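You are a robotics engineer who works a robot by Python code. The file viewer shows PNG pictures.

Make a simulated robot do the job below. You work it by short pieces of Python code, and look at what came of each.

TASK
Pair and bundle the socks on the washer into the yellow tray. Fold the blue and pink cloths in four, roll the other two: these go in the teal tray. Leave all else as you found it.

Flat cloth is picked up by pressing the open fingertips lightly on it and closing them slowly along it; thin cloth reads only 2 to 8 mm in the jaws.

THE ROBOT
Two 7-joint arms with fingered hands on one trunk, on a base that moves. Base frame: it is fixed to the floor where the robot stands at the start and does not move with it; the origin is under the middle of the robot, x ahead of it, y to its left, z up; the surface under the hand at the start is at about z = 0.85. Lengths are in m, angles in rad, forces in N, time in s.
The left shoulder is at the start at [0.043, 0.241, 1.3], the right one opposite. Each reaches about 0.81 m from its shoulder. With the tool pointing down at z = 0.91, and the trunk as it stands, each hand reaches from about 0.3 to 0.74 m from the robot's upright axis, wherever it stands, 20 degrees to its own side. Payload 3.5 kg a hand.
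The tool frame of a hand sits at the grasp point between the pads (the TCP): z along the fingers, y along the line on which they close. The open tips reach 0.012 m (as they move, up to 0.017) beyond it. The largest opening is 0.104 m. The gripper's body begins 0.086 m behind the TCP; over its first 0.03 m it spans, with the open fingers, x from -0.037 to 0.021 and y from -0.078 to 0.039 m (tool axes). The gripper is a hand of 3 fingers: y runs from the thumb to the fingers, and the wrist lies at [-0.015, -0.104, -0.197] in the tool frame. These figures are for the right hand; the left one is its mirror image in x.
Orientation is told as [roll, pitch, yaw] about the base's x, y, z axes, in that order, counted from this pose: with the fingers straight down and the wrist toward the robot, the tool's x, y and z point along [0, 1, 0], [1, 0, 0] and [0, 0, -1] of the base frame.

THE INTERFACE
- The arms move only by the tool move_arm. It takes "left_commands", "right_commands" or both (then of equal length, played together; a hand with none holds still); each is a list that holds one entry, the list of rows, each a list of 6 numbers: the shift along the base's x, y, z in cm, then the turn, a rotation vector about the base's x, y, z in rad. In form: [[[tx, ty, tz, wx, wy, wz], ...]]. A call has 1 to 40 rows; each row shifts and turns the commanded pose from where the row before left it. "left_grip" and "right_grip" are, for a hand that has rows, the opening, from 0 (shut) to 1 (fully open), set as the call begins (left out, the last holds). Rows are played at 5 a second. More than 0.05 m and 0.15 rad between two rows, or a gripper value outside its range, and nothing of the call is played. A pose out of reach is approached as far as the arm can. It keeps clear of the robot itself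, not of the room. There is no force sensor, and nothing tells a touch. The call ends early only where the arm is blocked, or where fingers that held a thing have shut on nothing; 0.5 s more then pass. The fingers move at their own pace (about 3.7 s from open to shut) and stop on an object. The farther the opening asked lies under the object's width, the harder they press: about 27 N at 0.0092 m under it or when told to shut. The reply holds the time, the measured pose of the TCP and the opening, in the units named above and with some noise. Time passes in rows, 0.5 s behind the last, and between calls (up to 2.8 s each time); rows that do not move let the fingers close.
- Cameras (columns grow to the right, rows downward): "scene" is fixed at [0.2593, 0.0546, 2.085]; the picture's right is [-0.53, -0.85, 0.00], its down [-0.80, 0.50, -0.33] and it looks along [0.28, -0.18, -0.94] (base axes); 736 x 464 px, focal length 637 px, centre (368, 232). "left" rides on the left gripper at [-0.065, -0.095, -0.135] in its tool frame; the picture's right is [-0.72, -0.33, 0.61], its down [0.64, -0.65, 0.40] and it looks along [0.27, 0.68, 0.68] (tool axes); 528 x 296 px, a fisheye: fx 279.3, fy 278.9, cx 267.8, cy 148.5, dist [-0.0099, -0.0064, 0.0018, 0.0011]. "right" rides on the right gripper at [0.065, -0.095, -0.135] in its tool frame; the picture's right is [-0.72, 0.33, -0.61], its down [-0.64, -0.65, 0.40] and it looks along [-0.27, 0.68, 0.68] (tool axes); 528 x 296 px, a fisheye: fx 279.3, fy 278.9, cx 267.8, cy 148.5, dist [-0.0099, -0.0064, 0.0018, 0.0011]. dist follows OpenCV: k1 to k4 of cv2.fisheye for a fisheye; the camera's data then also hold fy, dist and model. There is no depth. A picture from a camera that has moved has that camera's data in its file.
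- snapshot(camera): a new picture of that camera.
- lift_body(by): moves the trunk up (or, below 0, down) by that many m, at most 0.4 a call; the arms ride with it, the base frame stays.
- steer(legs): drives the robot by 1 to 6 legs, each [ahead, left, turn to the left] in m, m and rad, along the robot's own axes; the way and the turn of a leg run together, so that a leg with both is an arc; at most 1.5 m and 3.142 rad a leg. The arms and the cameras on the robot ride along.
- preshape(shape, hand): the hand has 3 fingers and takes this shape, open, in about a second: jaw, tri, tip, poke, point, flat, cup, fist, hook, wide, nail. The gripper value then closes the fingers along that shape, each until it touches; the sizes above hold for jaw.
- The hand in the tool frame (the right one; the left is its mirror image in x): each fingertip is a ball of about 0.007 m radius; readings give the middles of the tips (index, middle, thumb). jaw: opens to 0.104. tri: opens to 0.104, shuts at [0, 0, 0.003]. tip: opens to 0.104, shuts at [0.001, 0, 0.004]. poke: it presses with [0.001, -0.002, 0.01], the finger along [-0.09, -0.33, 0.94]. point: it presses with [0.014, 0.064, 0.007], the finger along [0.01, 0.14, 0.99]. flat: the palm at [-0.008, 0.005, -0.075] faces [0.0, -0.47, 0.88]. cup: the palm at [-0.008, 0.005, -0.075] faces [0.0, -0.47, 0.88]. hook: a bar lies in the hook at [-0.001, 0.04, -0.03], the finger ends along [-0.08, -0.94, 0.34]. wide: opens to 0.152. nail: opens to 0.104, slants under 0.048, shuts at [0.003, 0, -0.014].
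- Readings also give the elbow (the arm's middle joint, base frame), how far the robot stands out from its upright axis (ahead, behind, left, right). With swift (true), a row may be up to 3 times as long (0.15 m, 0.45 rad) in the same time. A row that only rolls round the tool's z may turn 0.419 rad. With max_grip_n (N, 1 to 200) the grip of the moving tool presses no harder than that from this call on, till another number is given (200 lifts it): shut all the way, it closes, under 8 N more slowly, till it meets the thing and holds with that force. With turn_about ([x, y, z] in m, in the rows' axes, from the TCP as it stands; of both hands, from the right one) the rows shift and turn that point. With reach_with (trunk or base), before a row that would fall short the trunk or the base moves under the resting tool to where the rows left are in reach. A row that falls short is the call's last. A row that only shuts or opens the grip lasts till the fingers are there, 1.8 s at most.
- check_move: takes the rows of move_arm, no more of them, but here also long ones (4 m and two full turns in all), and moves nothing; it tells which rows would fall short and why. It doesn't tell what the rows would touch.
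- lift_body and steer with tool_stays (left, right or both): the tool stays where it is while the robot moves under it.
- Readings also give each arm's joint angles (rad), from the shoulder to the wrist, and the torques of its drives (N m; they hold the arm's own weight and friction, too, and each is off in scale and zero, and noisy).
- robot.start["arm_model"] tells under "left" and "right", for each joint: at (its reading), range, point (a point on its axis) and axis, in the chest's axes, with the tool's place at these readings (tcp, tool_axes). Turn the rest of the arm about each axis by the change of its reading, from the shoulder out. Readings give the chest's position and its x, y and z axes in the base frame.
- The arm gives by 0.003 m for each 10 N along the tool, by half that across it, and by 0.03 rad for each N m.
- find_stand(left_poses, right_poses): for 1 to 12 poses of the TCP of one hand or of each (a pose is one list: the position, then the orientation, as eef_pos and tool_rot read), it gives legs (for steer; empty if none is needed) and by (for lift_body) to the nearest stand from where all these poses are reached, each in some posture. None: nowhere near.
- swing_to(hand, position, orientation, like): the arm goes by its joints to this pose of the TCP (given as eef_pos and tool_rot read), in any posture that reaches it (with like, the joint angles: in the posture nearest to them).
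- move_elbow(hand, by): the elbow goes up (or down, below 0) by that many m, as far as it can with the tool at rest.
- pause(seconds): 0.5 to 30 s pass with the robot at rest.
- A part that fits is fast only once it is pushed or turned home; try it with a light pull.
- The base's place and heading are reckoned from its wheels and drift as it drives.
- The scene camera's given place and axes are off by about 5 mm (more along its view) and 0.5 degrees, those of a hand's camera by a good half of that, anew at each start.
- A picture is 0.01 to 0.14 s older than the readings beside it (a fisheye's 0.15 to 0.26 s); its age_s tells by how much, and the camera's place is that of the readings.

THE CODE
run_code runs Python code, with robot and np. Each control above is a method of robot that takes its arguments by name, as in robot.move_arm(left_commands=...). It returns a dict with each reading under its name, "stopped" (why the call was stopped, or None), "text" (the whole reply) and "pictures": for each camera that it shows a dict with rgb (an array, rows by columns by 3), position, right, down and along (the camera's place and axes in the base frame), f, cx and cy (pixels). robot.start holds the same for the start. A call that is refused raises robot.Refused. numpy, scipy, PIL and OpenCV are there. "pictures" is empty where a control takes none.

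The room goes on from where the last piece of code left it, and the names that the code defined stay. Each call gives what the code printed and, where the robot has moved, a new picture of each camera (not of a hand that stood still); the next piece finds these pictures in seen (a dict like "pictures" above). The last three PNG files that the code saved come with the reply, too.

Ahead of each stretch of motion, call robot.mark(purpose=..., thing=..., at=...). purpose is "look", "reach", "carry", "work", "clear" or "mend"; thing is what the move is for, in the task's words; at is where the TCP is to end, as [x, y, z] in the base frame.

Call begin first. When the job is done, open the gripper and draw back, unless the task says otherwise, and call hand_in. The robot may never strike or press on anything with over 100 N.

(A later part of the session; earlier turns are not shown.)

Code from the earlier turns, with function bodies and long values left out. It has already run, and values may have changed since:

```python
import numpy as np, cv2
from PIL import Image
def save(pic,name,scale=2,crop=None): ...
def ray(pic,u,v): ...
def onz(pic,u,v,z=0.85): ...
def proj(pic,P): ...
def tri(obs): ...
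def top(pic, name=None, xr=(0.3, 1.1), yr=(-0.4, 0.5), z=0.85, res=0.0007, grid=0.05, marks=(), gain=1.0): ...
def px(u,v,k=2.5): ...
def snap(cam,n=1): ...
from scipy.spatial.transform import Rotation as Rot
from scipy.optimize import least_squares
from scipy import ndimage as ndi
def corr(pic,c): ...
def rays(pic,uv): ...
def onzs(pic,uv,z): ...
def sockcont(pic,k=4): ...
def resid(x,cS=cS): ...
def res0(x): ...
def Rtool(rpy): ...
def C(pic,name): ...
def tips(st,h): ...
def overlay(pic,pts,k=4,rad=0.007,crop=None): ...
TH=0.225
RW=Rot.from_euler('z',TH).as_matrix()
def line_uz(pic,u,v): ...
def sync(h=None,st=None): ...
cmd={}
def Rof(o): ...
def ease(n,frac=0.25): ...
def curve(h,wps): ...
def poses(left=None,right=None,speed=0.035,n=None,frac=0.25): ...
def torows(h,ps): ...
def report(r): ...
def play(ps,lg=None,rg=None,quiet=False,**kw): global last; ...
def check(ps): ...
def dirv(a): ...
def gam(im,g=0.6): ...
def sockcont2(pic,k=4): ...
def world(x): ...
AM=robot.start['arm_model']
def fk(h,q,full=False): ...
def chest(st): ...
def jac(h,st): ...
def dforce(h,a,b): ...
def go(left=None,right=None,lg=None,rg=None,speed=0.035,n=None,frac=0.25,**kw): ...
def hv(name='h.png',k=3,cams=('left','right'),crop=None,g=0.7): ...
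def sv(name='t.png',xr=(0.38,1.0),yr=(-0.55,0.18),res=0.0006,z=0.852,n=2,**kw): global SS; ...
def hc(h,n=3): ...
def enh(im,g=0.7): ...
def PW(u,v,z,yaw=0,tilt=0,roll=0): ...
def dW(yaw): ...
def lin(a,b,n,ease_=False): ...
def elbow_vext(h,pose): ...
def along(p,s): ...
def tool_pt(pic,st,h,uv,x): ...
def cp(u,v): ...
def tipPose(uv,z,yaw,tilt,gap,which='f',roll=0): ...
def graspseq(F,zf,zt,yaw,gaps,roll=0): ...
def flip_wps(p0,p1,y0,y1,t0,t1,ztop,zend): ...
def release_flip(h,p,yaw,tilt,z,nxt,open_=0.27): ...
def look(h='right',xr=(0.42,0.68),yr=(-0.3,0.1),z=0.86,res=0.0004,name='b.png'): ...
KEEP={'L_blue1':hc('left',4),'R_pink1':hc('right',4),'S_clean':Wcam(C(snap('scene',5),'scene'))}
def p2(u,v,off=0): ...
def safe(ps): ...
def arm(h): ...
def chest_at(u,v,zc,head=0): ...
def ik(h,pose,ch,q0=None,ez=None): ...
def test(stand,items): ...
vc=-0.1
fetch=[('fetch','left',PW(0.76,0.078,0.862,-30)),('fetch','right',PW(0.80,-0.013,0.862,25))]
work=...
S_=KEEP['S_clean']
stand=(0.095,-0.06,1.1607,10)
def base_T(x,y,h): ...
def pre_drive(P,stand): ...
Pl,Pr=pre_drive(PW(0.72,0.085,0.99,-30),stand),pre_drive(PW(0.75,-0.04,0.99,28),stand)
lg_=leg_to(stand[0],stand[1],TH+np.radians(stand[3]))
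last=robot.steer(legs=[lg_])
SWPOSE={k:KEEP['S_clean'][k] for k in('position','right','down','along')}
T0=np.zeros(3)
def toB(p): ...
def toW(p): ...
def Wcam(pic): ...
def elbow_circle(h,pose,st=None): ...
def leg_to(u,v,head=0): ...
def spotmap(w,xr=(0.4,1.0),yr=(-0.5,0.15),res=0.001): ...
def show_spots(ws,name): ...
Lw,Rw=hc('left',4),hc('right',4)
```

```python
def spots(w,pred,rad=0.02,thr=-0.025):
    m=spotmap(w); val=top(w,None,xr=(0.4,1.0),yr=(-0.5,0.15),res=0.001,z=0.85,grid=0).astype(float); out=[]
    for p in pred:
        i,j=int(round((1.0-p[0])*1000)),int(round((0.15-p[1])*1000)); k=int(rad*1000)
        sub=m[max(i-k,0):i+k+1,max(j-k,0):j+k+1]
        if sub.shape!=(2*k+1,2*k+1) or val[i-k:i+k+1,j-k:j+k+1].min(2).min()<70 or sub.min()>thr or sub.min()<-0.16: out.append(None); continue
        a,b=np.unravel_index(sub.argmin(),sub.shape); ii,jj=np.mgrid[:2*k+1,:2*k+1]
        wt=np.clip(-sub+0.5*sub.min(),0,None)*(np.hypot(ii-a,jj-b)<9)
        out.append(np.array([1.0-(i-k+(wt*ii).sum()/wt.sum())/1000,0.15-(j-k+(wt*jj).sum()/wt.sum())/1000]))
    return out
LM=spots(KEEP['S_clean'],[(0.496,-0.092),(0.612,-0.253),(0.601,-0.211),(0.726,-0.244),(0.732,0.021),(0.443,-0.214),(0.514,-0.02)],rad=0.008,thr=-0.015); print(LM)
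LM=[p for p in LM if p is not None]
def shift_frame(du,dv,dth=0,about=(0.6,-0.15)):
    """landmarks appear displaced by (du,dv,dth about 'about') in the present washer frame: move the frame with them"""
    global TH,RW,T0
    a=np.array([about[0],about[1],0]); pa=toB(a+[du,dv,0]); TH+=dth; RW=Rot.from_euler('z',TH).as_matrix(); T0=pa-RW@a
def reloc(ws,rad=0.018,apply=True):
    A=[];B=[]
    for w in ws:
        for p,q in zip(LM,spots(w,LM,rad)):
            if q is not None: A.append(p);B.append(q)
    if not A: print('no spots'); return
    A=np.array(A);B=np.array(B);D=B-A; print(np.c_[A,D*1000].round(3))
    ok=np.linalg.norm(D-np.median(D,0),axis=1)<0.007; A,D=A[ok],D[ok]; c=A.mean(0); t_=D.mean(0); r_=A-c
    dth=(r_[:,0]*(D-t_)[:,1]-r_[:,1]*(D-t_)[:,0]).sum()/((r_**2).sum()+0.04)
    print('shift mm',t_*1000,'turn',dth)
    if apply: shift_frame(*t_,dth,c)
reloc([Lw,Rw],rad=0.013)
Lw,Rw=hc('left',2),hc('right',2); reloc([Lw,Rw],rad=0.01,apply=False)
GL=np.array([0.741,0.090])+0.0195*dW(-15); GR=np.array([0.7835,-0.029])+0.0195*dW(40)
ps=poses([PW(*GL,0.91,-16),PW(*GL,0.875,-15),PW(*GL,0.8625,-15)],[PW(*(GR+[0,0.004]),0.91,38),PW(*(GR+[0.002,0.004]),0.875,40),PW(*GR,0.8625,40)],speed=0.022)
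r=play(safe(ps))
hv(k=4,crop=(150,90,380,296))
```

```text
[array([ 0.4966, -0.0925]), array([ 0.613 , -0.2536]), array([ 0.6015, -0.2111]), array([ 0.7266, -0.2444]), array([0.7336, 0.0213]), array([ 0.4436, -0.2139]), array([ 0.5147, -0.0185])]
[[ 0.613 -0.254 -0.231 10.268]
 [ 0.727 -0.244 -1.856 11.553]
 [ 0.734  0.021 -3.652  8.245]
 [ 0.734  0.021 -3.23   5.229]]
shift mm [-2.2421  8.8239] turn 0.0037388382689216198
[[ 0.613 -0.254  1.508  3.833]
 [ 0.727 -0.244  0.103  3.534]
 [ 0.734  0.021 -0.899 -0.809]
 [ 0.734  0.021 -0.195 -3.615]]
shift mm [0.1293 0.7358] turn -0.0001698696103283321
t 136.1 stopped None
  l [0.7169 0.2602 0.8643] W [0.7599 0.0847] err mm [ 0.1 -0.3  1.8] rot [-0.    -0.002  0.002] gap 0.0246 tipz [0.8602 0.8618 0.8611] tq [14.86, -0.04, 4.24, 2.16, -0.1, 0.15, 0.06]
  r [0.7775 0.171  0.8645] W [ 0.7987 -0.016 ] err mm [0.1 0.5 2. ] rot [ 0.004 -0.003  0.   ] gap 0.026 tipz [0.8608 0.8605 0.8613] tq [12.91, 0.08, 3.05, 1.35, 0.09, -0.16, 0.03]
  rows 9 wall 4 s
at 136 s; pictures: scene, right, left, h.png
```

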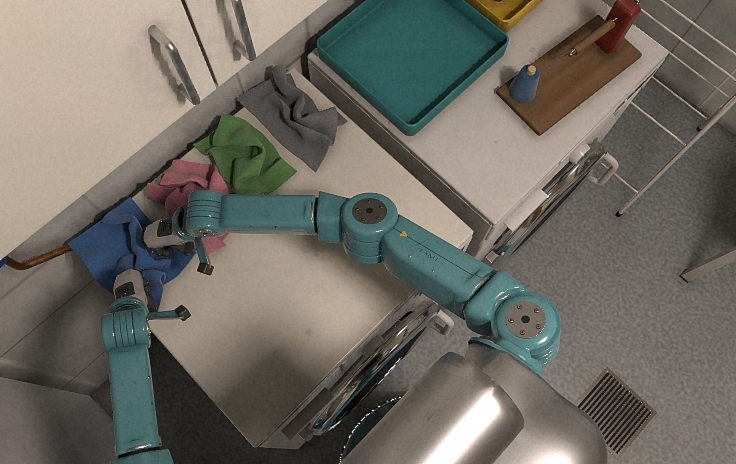

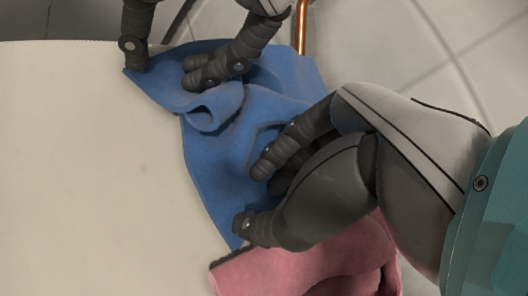

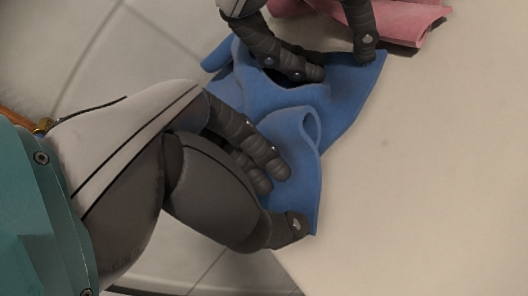

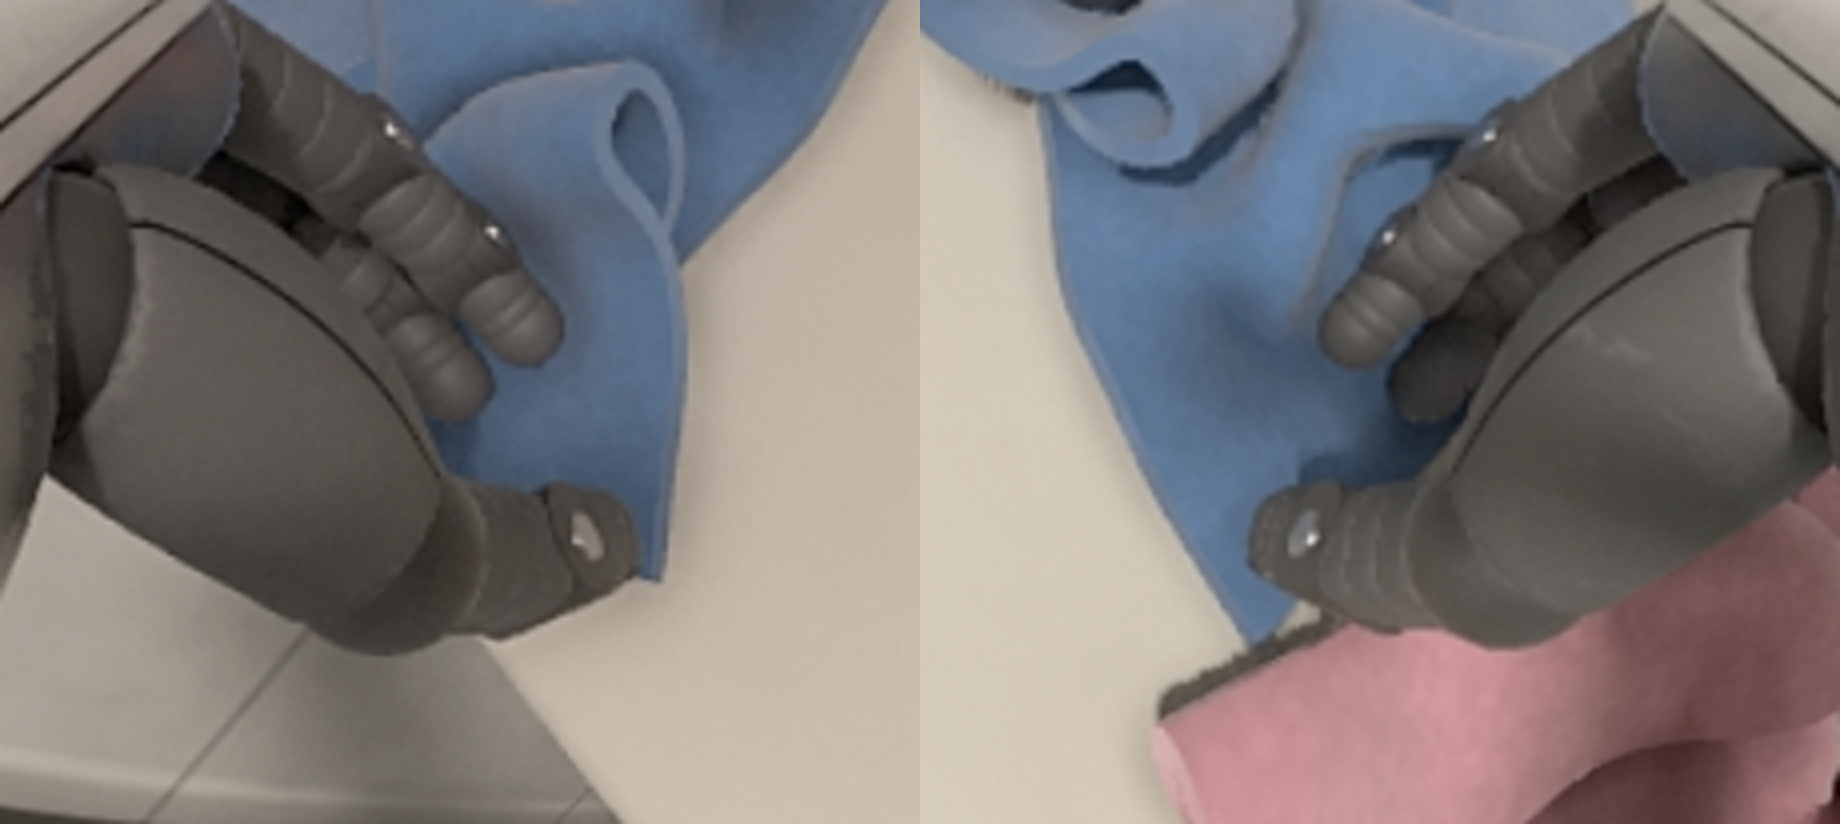

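```python
robot.mark(purpose='work',thing='blue cloth (pinch two corners and shake out)')
GL2=GL+0.009*dW(-15);GR2=GR+0.009*dW(40)
r=play({'left':lin(cmd['left'],PW(*GL2,0.8635,-15),6),'right':lin(cmd['right'],PW(*GR2,0.8635,40),6)},lg=0,rg=0,max_grip_n=15)
print(r['left_fingertips'],r['right_fingertips'])
hv('a.png',k=4,crop=(150,90,380,296))
r=go([PW(*GL2,0.885,-16),PW(0.755,0.09,0.95,-24)],[PW(*(GR2+[0,0.003]),0.885,40),PW(0.775,-0.04,0.95,35)],speed=0.03)
hv('b.png',k=2.5)
```

```text
t 138.5 stopped None
  l [0.726  0.2606 0.8642] W [0.7688 0.083 ] err mm [0.2 0.4 0.7] rot [-0.    -0.002 -0.002] gap 0.0 tipz [0.8601 0.8614 0.8613] tq [16.35, -0.62, 4.8, 1.48, -0.11, 0.48, -0.02]
  r [0.7818 0.1781 0.866 ] W [ 0.8045 -0.01  ] err mm [-1.   0.4  2.5] rot [0. 0. 0.] gap 0.0 tipz [0.8622 0.8622 0.862 ] tq [13.21, -0.5, 2.92, 0.45, -0.09, 0.22, -0.05]
  rows 6 wall 13 s
[[-0.0047, 0.0027, 0.0041], [0.0117, -0.0011, 0.0028], [0.0022, -0.0046, 0.0029]] [[0.0044, 0.0034, 0.0038], [-0.0102, 0.0018, 0.0038], [-0.0002, -0.0127, 0.004]]
t 140.0 stopped None
  l [0.7117 0.2647 0.9498] W [0.7558 0.0902] err mm [ 0.8  0.4 -0.2] rot [ 0.002 -0.005 -0.002] gap 0.0 tipz [0.9448 0.9464 0.9477] tq [16.39, 0.22, 5.63, 1.98, -0.1, 0.48, 0.13]
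  r [0.7602 0.1421 0.9505] W [ 0.7753 -0.0402] err mm [ 0.3 -0.1  0.5] rot [0.005 0.002 0.001] gap 0.0 tipz [0.9467 0.9468 0.9467] tq [16.0, -0.3, 5.75, 0.59, -0.02, 0.37, -0.02]
  rows 5 wall 7 s
at 140 s; pictures: scene, right, left, a.png, b.png
```

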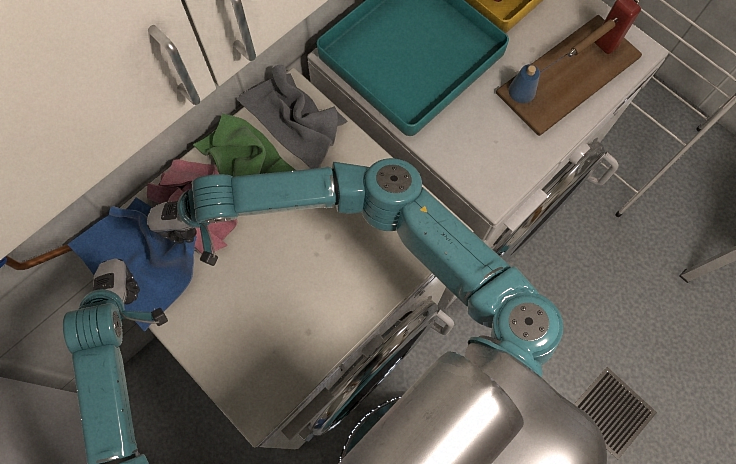

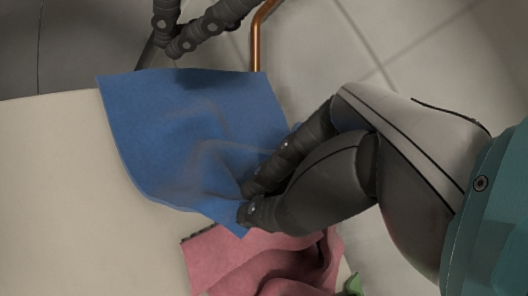

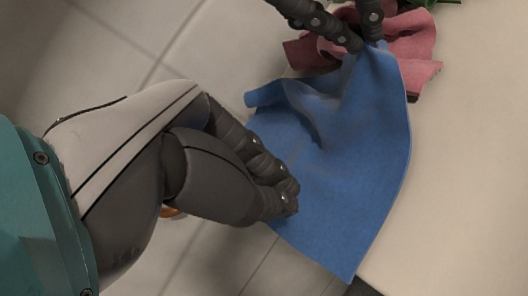

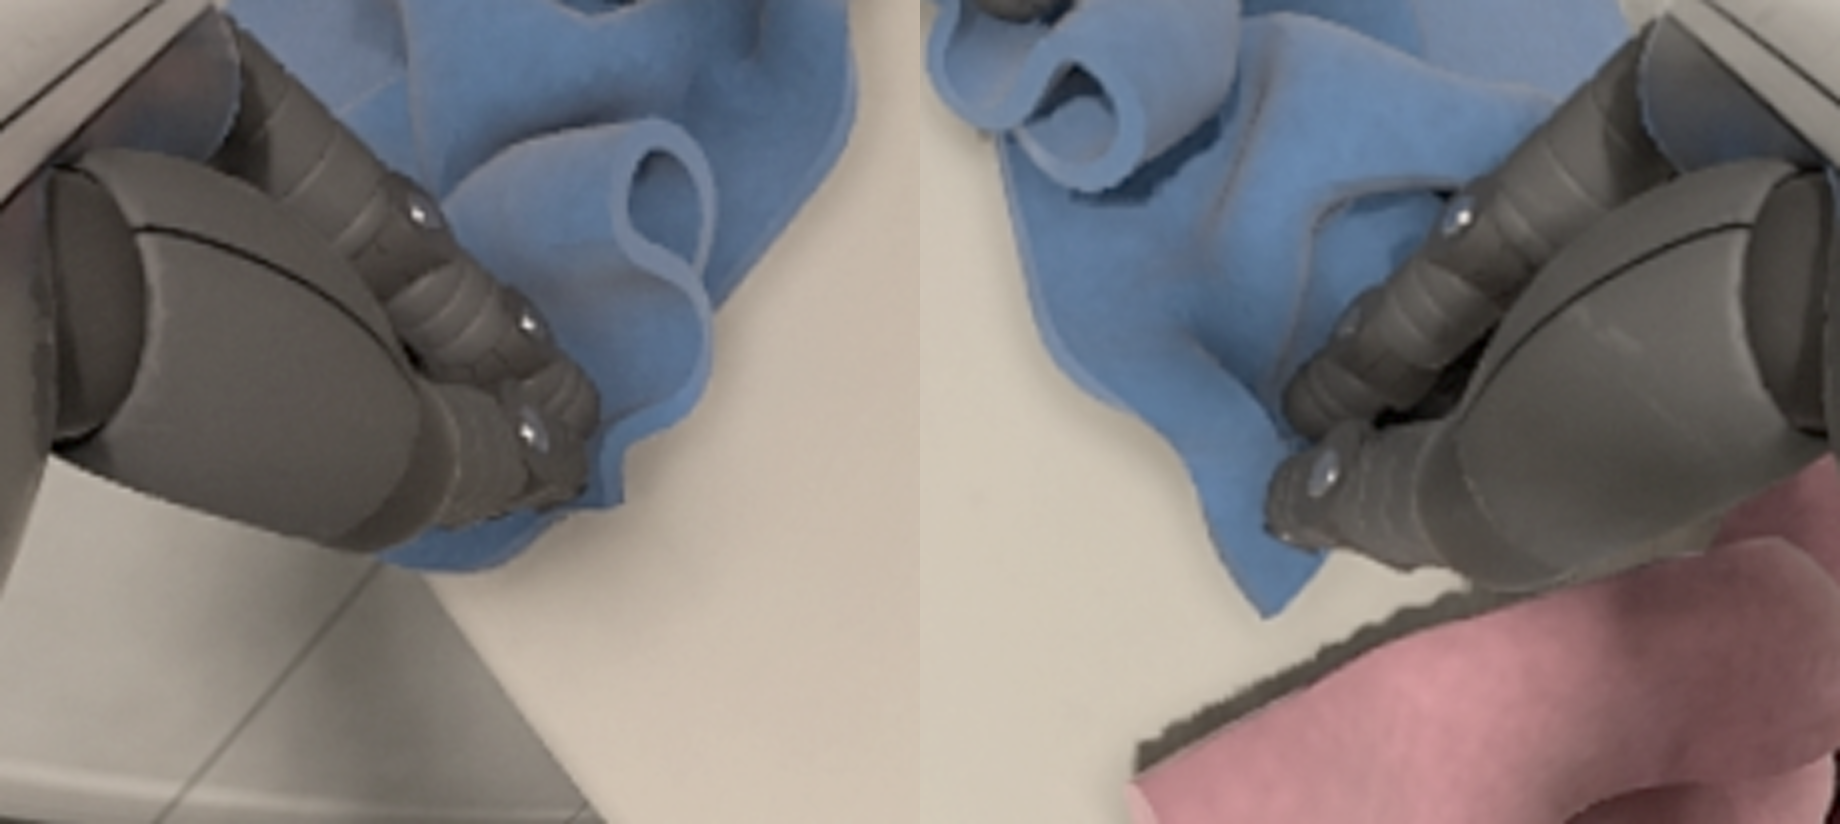

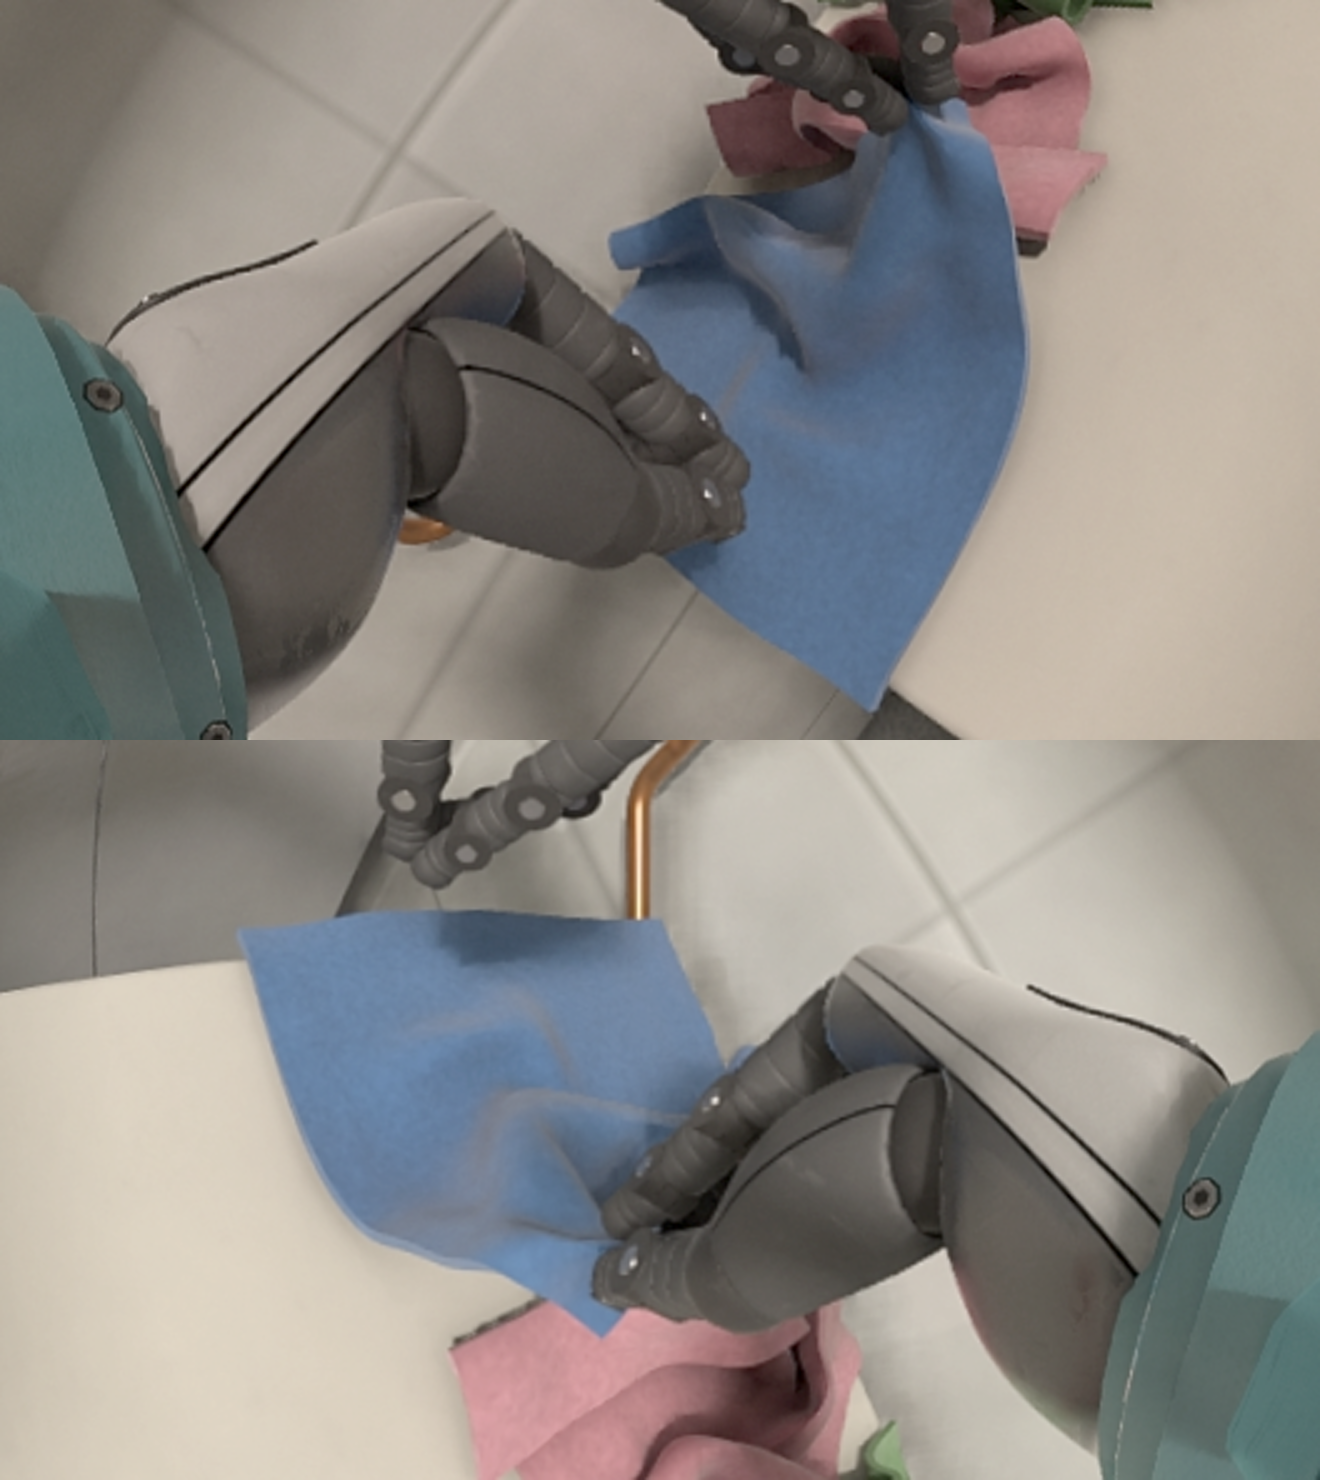

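```python
Lw,Rw=hc('left',4),hc('right',4)
kw=dict(xr=(0.66,1.0),yr=(-0.12,0.2),res=0.0004,z=0.853,grid=0.02)
Image.fromarray(np.hstack([top(Lw,None,gain=1.3,marks=toW(tips(last,'left')),**kw),top(Rw,None,**kw)])).save('a.png')
print(last['left_fingertips'],last['right_fingertips'])
save(gam(Lw['rgb']),'b.png',7,crop=(280,0,440,110))
```

```text
[[-0.0058, 0.0027, 0.005], [0.0107, 0.0016, 0.0034], [0.0004, -0.0049, 0.0021]] [[0.0044, 0.0034, 0.0038], [-0.011, 0.0018, 0.0036], [-0.0007, -0.013, 0.0038]]
at 142 s; pictures: a.png, b.png
```

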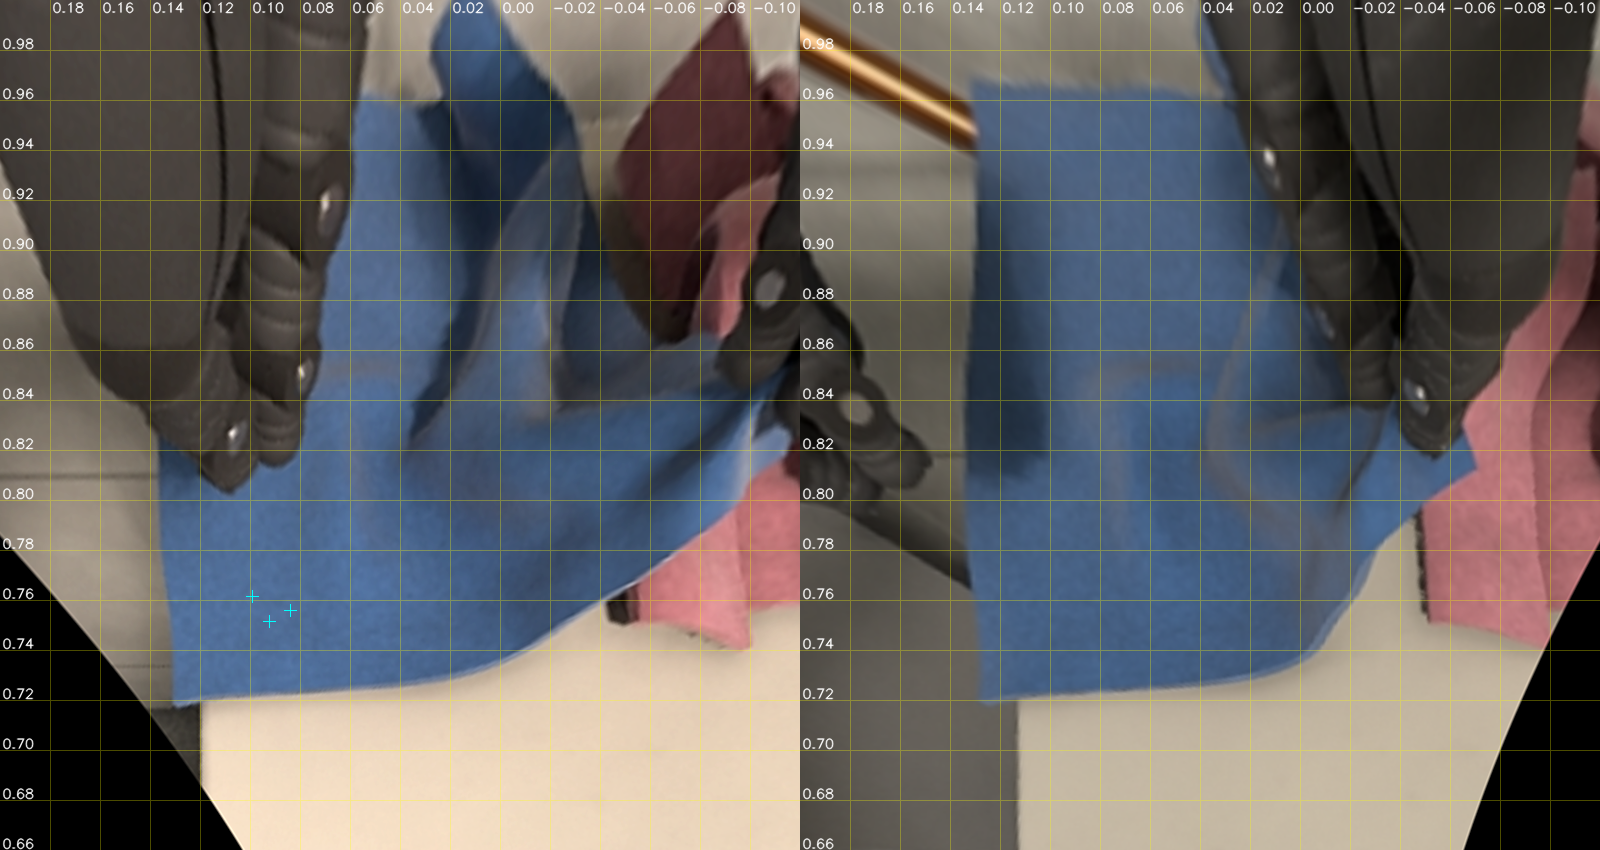

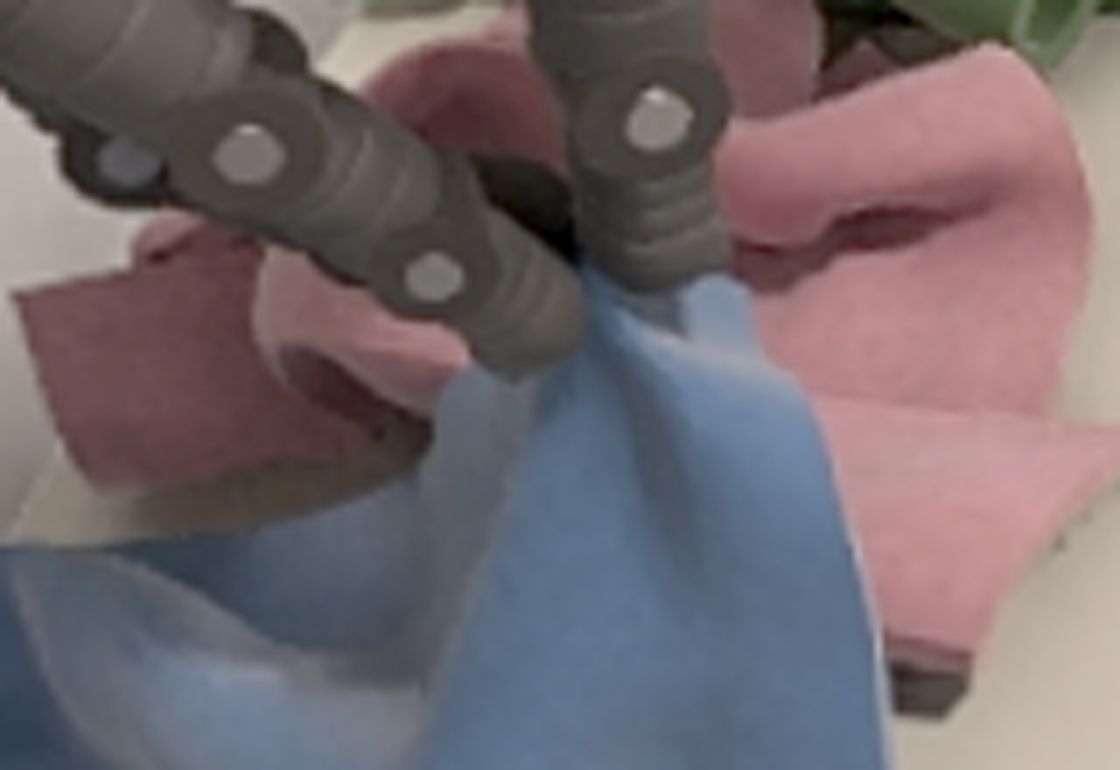

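```python
GL=np.array([0.728,0.109])+0.028*dW(-28)
robot.mark(purpose='mend',thing='blue cloth (take the left corner anew)',at=list(map(float,PW(*GL,0.863)[0])))
r=go([PW(*GL,0.89,-28),PW(*GL,0.8632,-28)],None,lg=0.41,n=10)
GL2=GL+0.016*dW(-28)
r=play({'left':lin(cmd['left'],PW(*GL2,0.863,-28),8)},lg=0,max_grip_n=15)
print(r['left_fingertips'])
hv('a.png',k=2.5)
```

```text
t 144.4 stopped None
  l [0.7084 0.2697 0.864 ] W [0.7537 0.0958] err mm [1.  0.2 0.8] rot [ 0.002 -0.004 -0.   ] gap 0.043 tipz [0.8601 0.8613 0.8601] tq [14.9, -0.48, 4.69, 1.97, -0.05, 0.42, 0.01]
  r [0.7598 0.142  0.9499] W [ 0.7748 -0.0402] err mm [-0.1 -0.2 -0.1] rot [0.005 0.002 0.001] gap 0.0 tipz [0.9461 0.9462 0.9461] tq [15.17, 0.01, 5.54, 0.76, -0.08, 0.45, 0.02]
  rows 10 wall 7 s
t 146.4 stopped None
  l [0.7237 0.2657 0.8644] W [0.7677 0.0885] err mm [0.8 0.3 1.4] rot [ 0.004 -0.006 -0.   ] gap 0.0 tipz [0.8607 0.8611 0.8605] tq [15.07, -0.43, 3.93, 1.53, 0.13, 0.09, 0.0]
  r [0.7598 0.142  0.9498] W [ 0.7748 -0.0402] err mm [-0.1 -0.2 -0.2] rot [0.005 0.002 0.001] gap 0.0 tipz [0.946  0.9461 0.946 ] tq [15.41, 0.23, 5.68, 0.9, -0.09, 0.43, 0.02]
  rows 8 wall 9 s
[[-0.0054, 0.0027, 0.0037], [0.0111, 0.0032, 0.0034], [0.0, -0.0143, 0.0038]]
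at 146 s; pictures: scene, left, a.png
```

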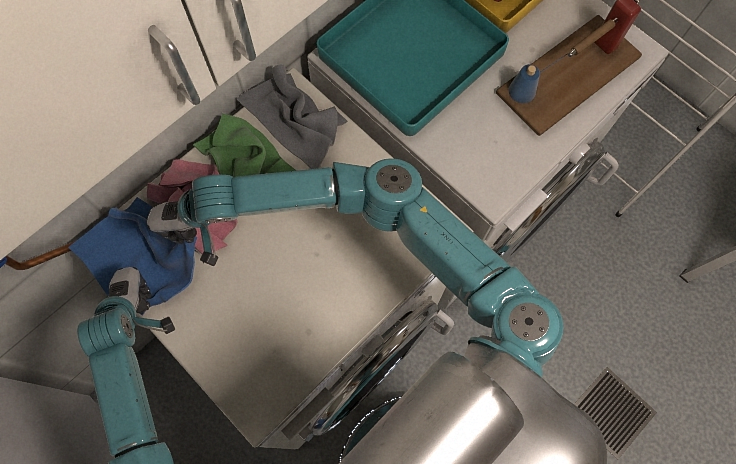

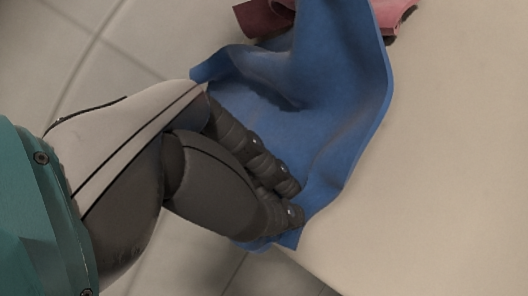

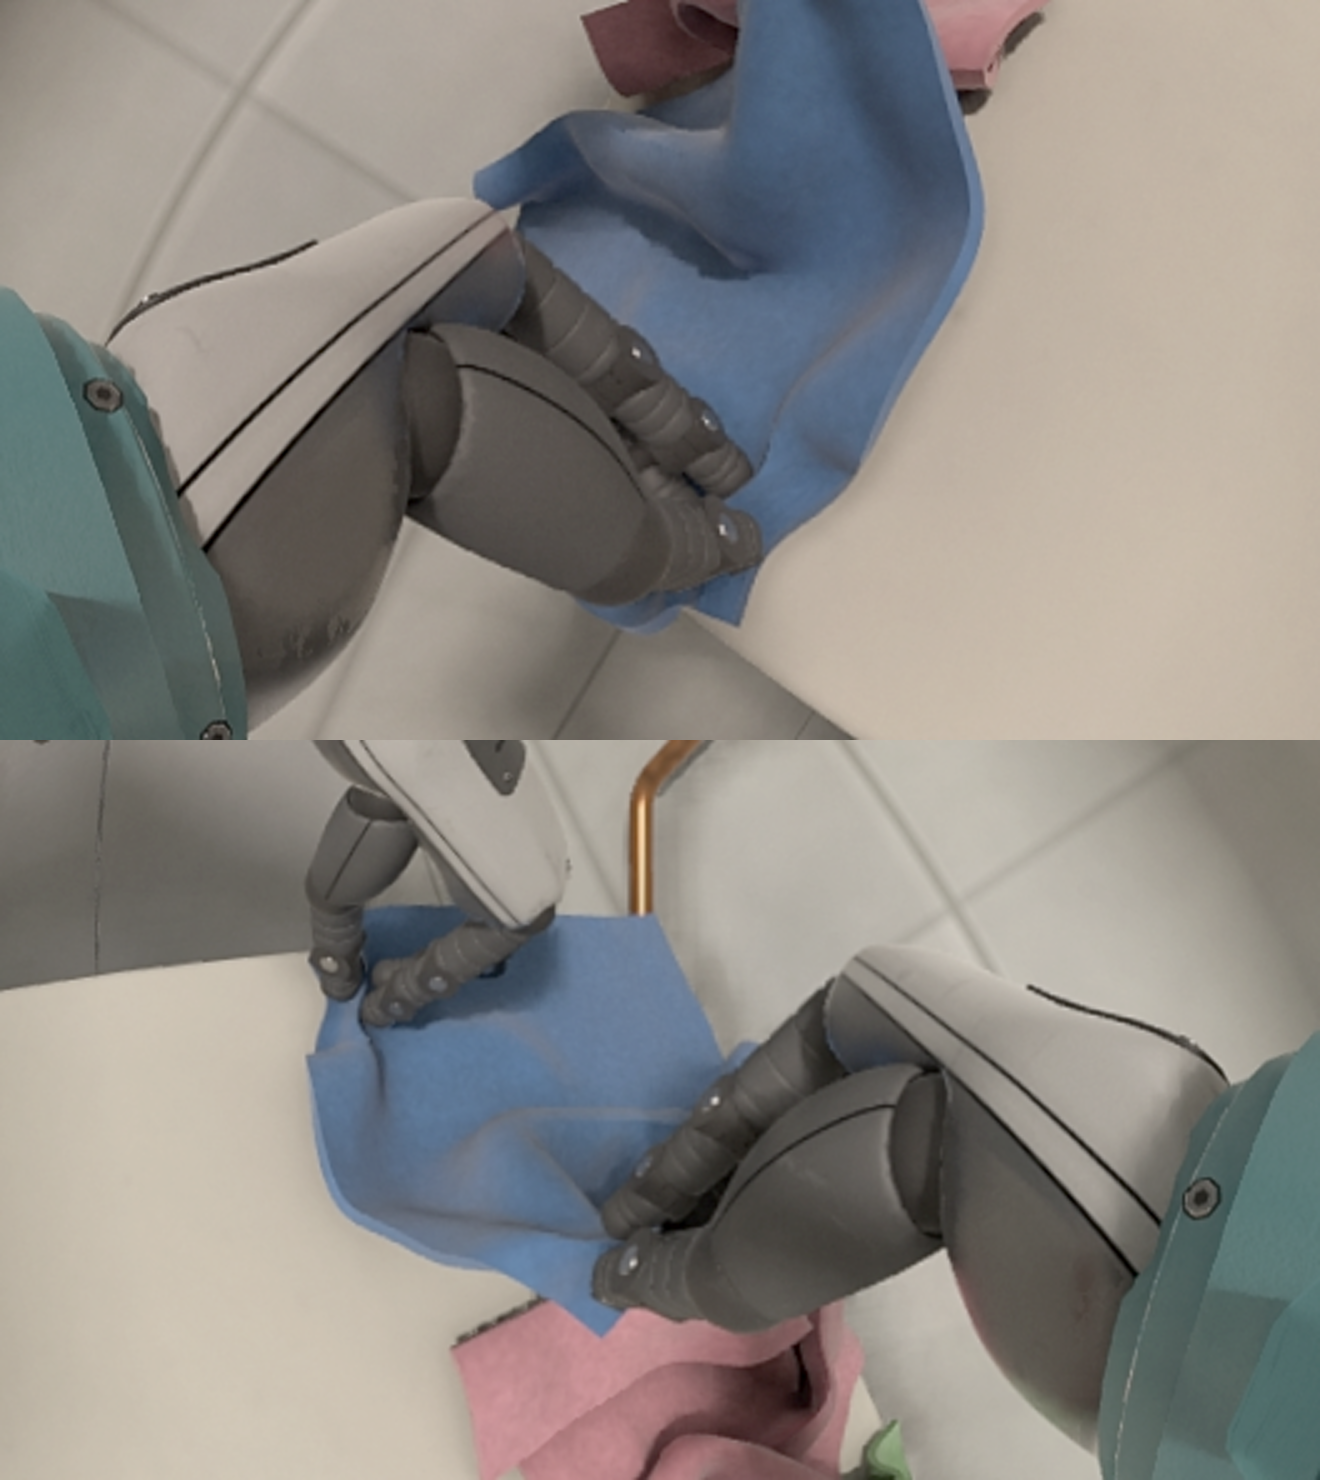

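```python
vc=-0.30; stand=(0.07,-0.31,1.1607,0)
test(stand,[('near','left',PW(0.50,vc+0.09,0.865,-28)),('near','right',PW(0.50,vc-0.09,0.865,26)),('far','left',PW(0.685,vc+0.09,0.87,-28,25)),('far','right',PW(0.685,vc-0.09,0.87,26,25))])
Pl,Pr=pre_drive(PW(0.70,vc+0.088,1.115,-28,-8),stand),pre_drive(PW(0.70,vc-0.088,1.115,26,-8),stand)
print(toW(Pl[0]),toW(Pr[0]))
robot.mark(purpose='carry',thing='blue cloth to the free part of the washer',at=list(map(float,PW(0.5,vc-0.09,0.87)[0])))
r=go([PW(0.765,0.09,0.89,-28),PW(0.74,0.11,1.0,-24,-4),Pl],[PW(0.773,-0.042,0.957,35),PW(0.755,-0.047,1.02,35,-4),Pr],speed=0.03)
hv('a.png',k=2.5); print(r['left_fingertips'],r['right_fingertips'],toW(r['left_elbow']))
```

```text
near     l err 0.000 q4 2.28 q6 -1.21 q2 0.80 q7 1.11 elbow [0.36 0.13 1.08]
  near     r err 0.000 q4 2.26 q6 -1.26 q2 0.72 q7 1.20 elbow [ 0.38 -0.73  1.08]
  far      l err 0.000 q4 0.84 q6 -1.38 q2 0.17 q7 0.15 elbow [ 0.44 -0.05  1.1 ]
  far      r err 0.000 q4 0.79 q6 -1.39 q2 0.11 q7 0.20 elbow [ 0.44 -0.56  1.1 ]
[0.701  0.1292 1.115 ] [ 0.7324 -0.044   1.115 ]
Traceback (most recent call last):
  File "code52", line 7, in <module>
    r=go([PW(0.765,0.09,0.89,-28),PW(0.74,0.11,1.0,-24,-4),Pl],[PW(0.773,-0.042,0.957,35),PW(0.755,-0.047,1.02,35,-4),Pr],speed=0.03)
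  File "code11", line 26, in go
    return play(safe(poses(left,right,speed,n,frac)),lg,rg,**kw)
                ~~~~^^^^^^^^^^^^^^^^^^^^^^^^^^^^^^^^
  File "code43", line 7, in safe
    if max(e)>0.35 and max(e)>elbow_vext('left',cmd['left'])+0.003: raise RuntimeError('left elbow near cupboard %s'%np.round(e,3))
                                                                    ^^^^^^^^^^^^^^^^^^^^^^^^^^^^^^^^^^^^^^^^^^^^^^^^^^^^^^^^^^^^^^^
RuntimeError: left elbow near cupboard [0.248 0.254 0.269 0.285 0.299 0.312 0.322 0.33  0.338 0.345 0.349 0.35 ]
at 146 s; pictures: scene
```

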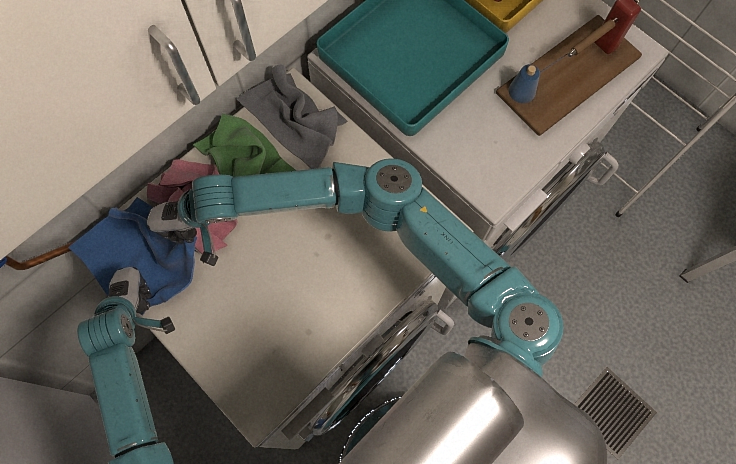

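```python
vc=-0.32; stand=(0.07,-0.29,1.1607,0)
Pl,Pr=pre_drive(PW(0.69,vc+0.088,1.118,-28,-8),stand),pre_drive(PW(0.69,vc-0.088,1.118,26,-8),stand)
print(toW(Pl[0]),toW(Pr[0]))
r=go([PW(0.765,0.09,0.89,-28),PW(0.74,0.105,1.02,-24,-4),Pl],[PW(0.773,-0.042,0.957,35),PW(0.755,-0.05,1.035,35,-4),Pr],speed=0.03)
hv('a.png',k=2.5); print(r['left_fingertips'],r['right_fingertips'],toW(r['left_elbow']))
```

```text
[0.6983 0.088  1.118 ] [ 0.7297 -0.0851  1.118 ]
t 149.9 stopped None
  l [0.6563 0.2501 1.118 ] W [0.6986 0.0886] err mm [0.1 0.6 0. ] rot [ 0.003  0.003 -0.003] gap 0.0 tipz [1.1146 1.1146 1.1133] tq [15.71, -0.11, 6.56, 0.14, -0.28, 0.49, 0.02]
  r [0.7259 0.0878 1.1178] W [ 0.7295 -0.0853] err mm [-0.1 -0.2 -0.2] rot [ 0.     0.003 -0.005] gap 0.0 tipz [1.1145 1.1145 1.1122] tq [13.56, -0.36, 5.91, -0.29, -0.24, 0.5, 0.02]
  rows 12 wall 17 s
[[-0.0045, 0.003, 0.0038], [0.0104, 0.0046, 0.0041], [0.0022, -0.0095, 0.0035]] [[0.0044, 0.0034, 0.0038], [-0.011, 0.0018, 0.0036], [-0.0007, -0.013, 0.0038]] [0.3981 0.3165 1.177 ]
at 150 s; pictures: scene, right, left, a.png
```

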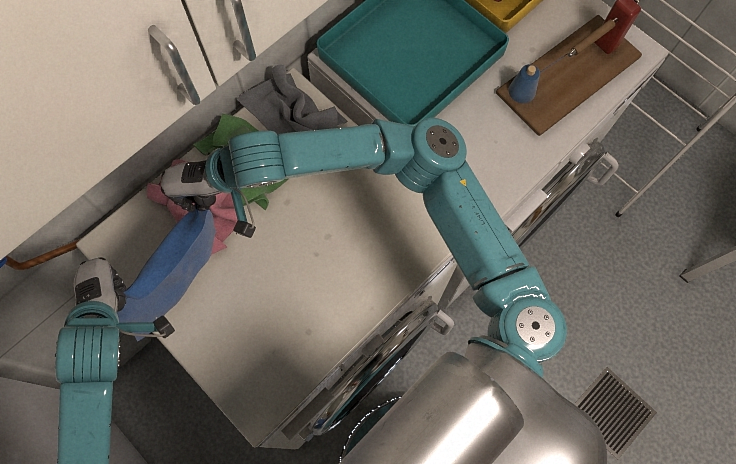

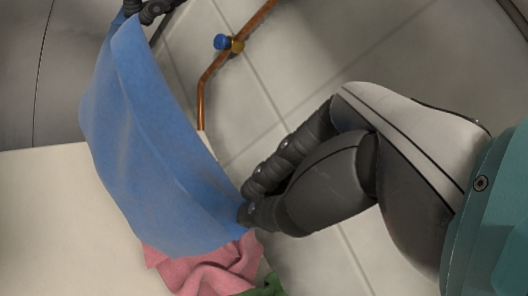

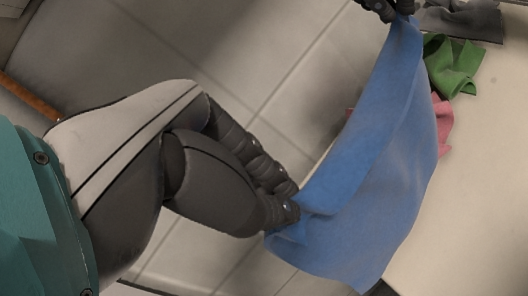

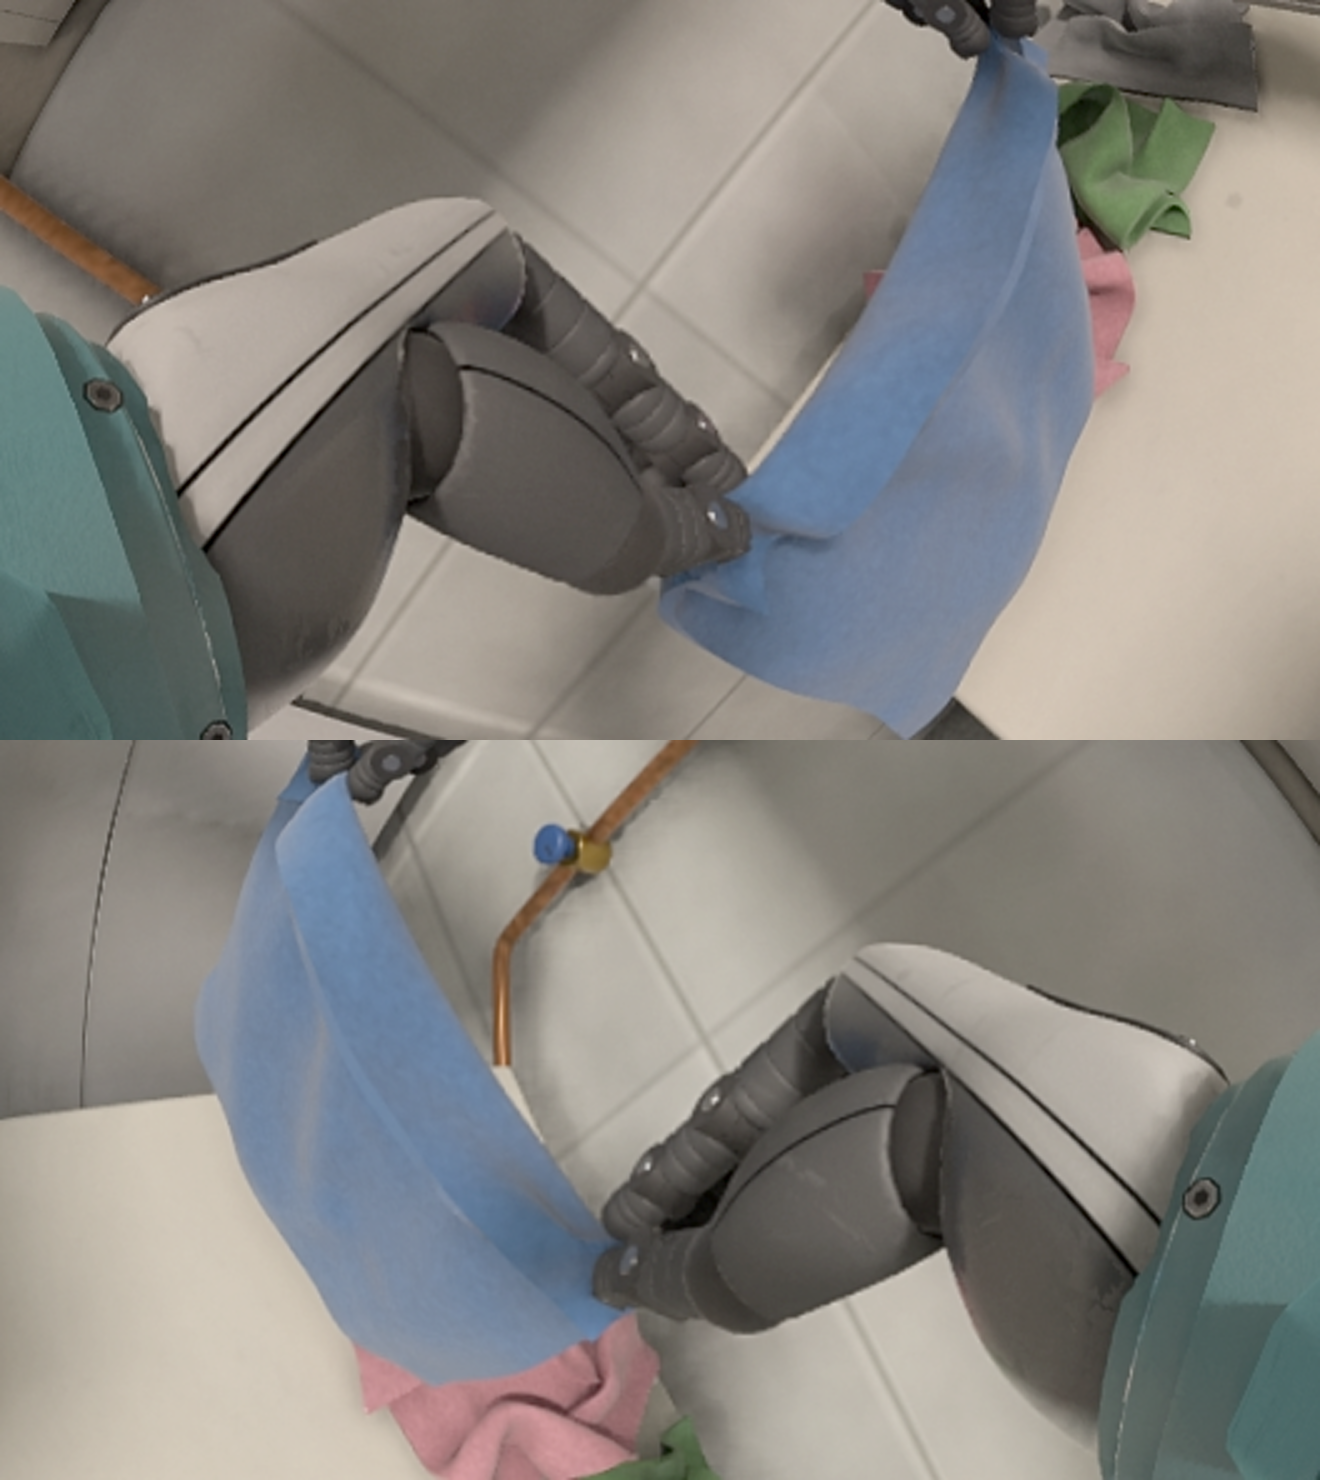

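```python
Pl,Pr=pre_drive(PW(0.69,vc+0.085,1.12,-28,-8),stand),pre_drive(PW(0.69,vc-0.086,1.12,26,-8),stand)
r=go([Pl],[Pr],n=2,quiet=True)
def drive(stand):
    global last
    lg_=leg_to(stand[0],stand[1],stand[3]); last=robot.steer(legs=[lg_]); sync(); report(last)
    print('base',toW(np.r_[last['robot x, y, heading'][:2],0]),np.degrees(last['robot x, y, heading'][2]-TH),'elbows',toW(last['left_elbow']),toW(last['right_elbow']),last['left_fingertips'],last['right_fingertips'])
    if last['stopped']: raise RuntimeError(last['text'])
drive(stand)
Lw,Rw=hc('left',3),hc('right',3); reloc([Lw,Rw],rad=0.015,apply=False)
hv('a.png',k=2.5); sv()
```

```text
t 155.3 stopped None
  l [ 0.7214 -0.0635  1.1206] W [ 0.6909 -0.2316] err mm [0. 0. 0.] rot [0. 0. 0.] gap 0.0 tipz [1.1173 1.1172 1.1158] tq [15.28, 0.01, 6.38, 0.28, -0.37, 0.58, 0.08]
  r [ 0.7593 -0.2304  1.1201] W [ 0.6899 -0.4028] err mm [0. 0. 0.] rot [0. 0. 0.] gap 0.0 tipz [1.1168 1.1161 1.1144] tq [13.95, 0.25, 5.96, -0.26, -0.23, 0.55, 0.03]
base [ 0.0698 -0.281   0.    ] -0.09962809406504332 elbows [0.4376 0.0496 1.177 ] [ 0.415  -0.6649  1.181 ] [[-0.0045, 0.003, 0.0038], [0.011, 0.0033, 0.0039], [0.0022, -0.0095, 0.0035]] [[0.0044, 0.0034, 0.0038], [-0.0096, 0.0023, 0.0043], [-0.0014, -0.0117, 0.0041]]
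[[  0.613  -0.254  -0.409  -0.377]
 [  0.727  -0.244 -14.022  11.406]
 [  0.613  -0.254   1.087  -3.472]
 [  0.601  -0.211   0.917  -4.19 ]
 [  0.727  -0.244 -14.611  13.805]]
shift mm [ 0.5318 -2.6797] turn 2.507069923812374e-05
at 158 s; pictures: scene, right, left, a.png, t.png
```

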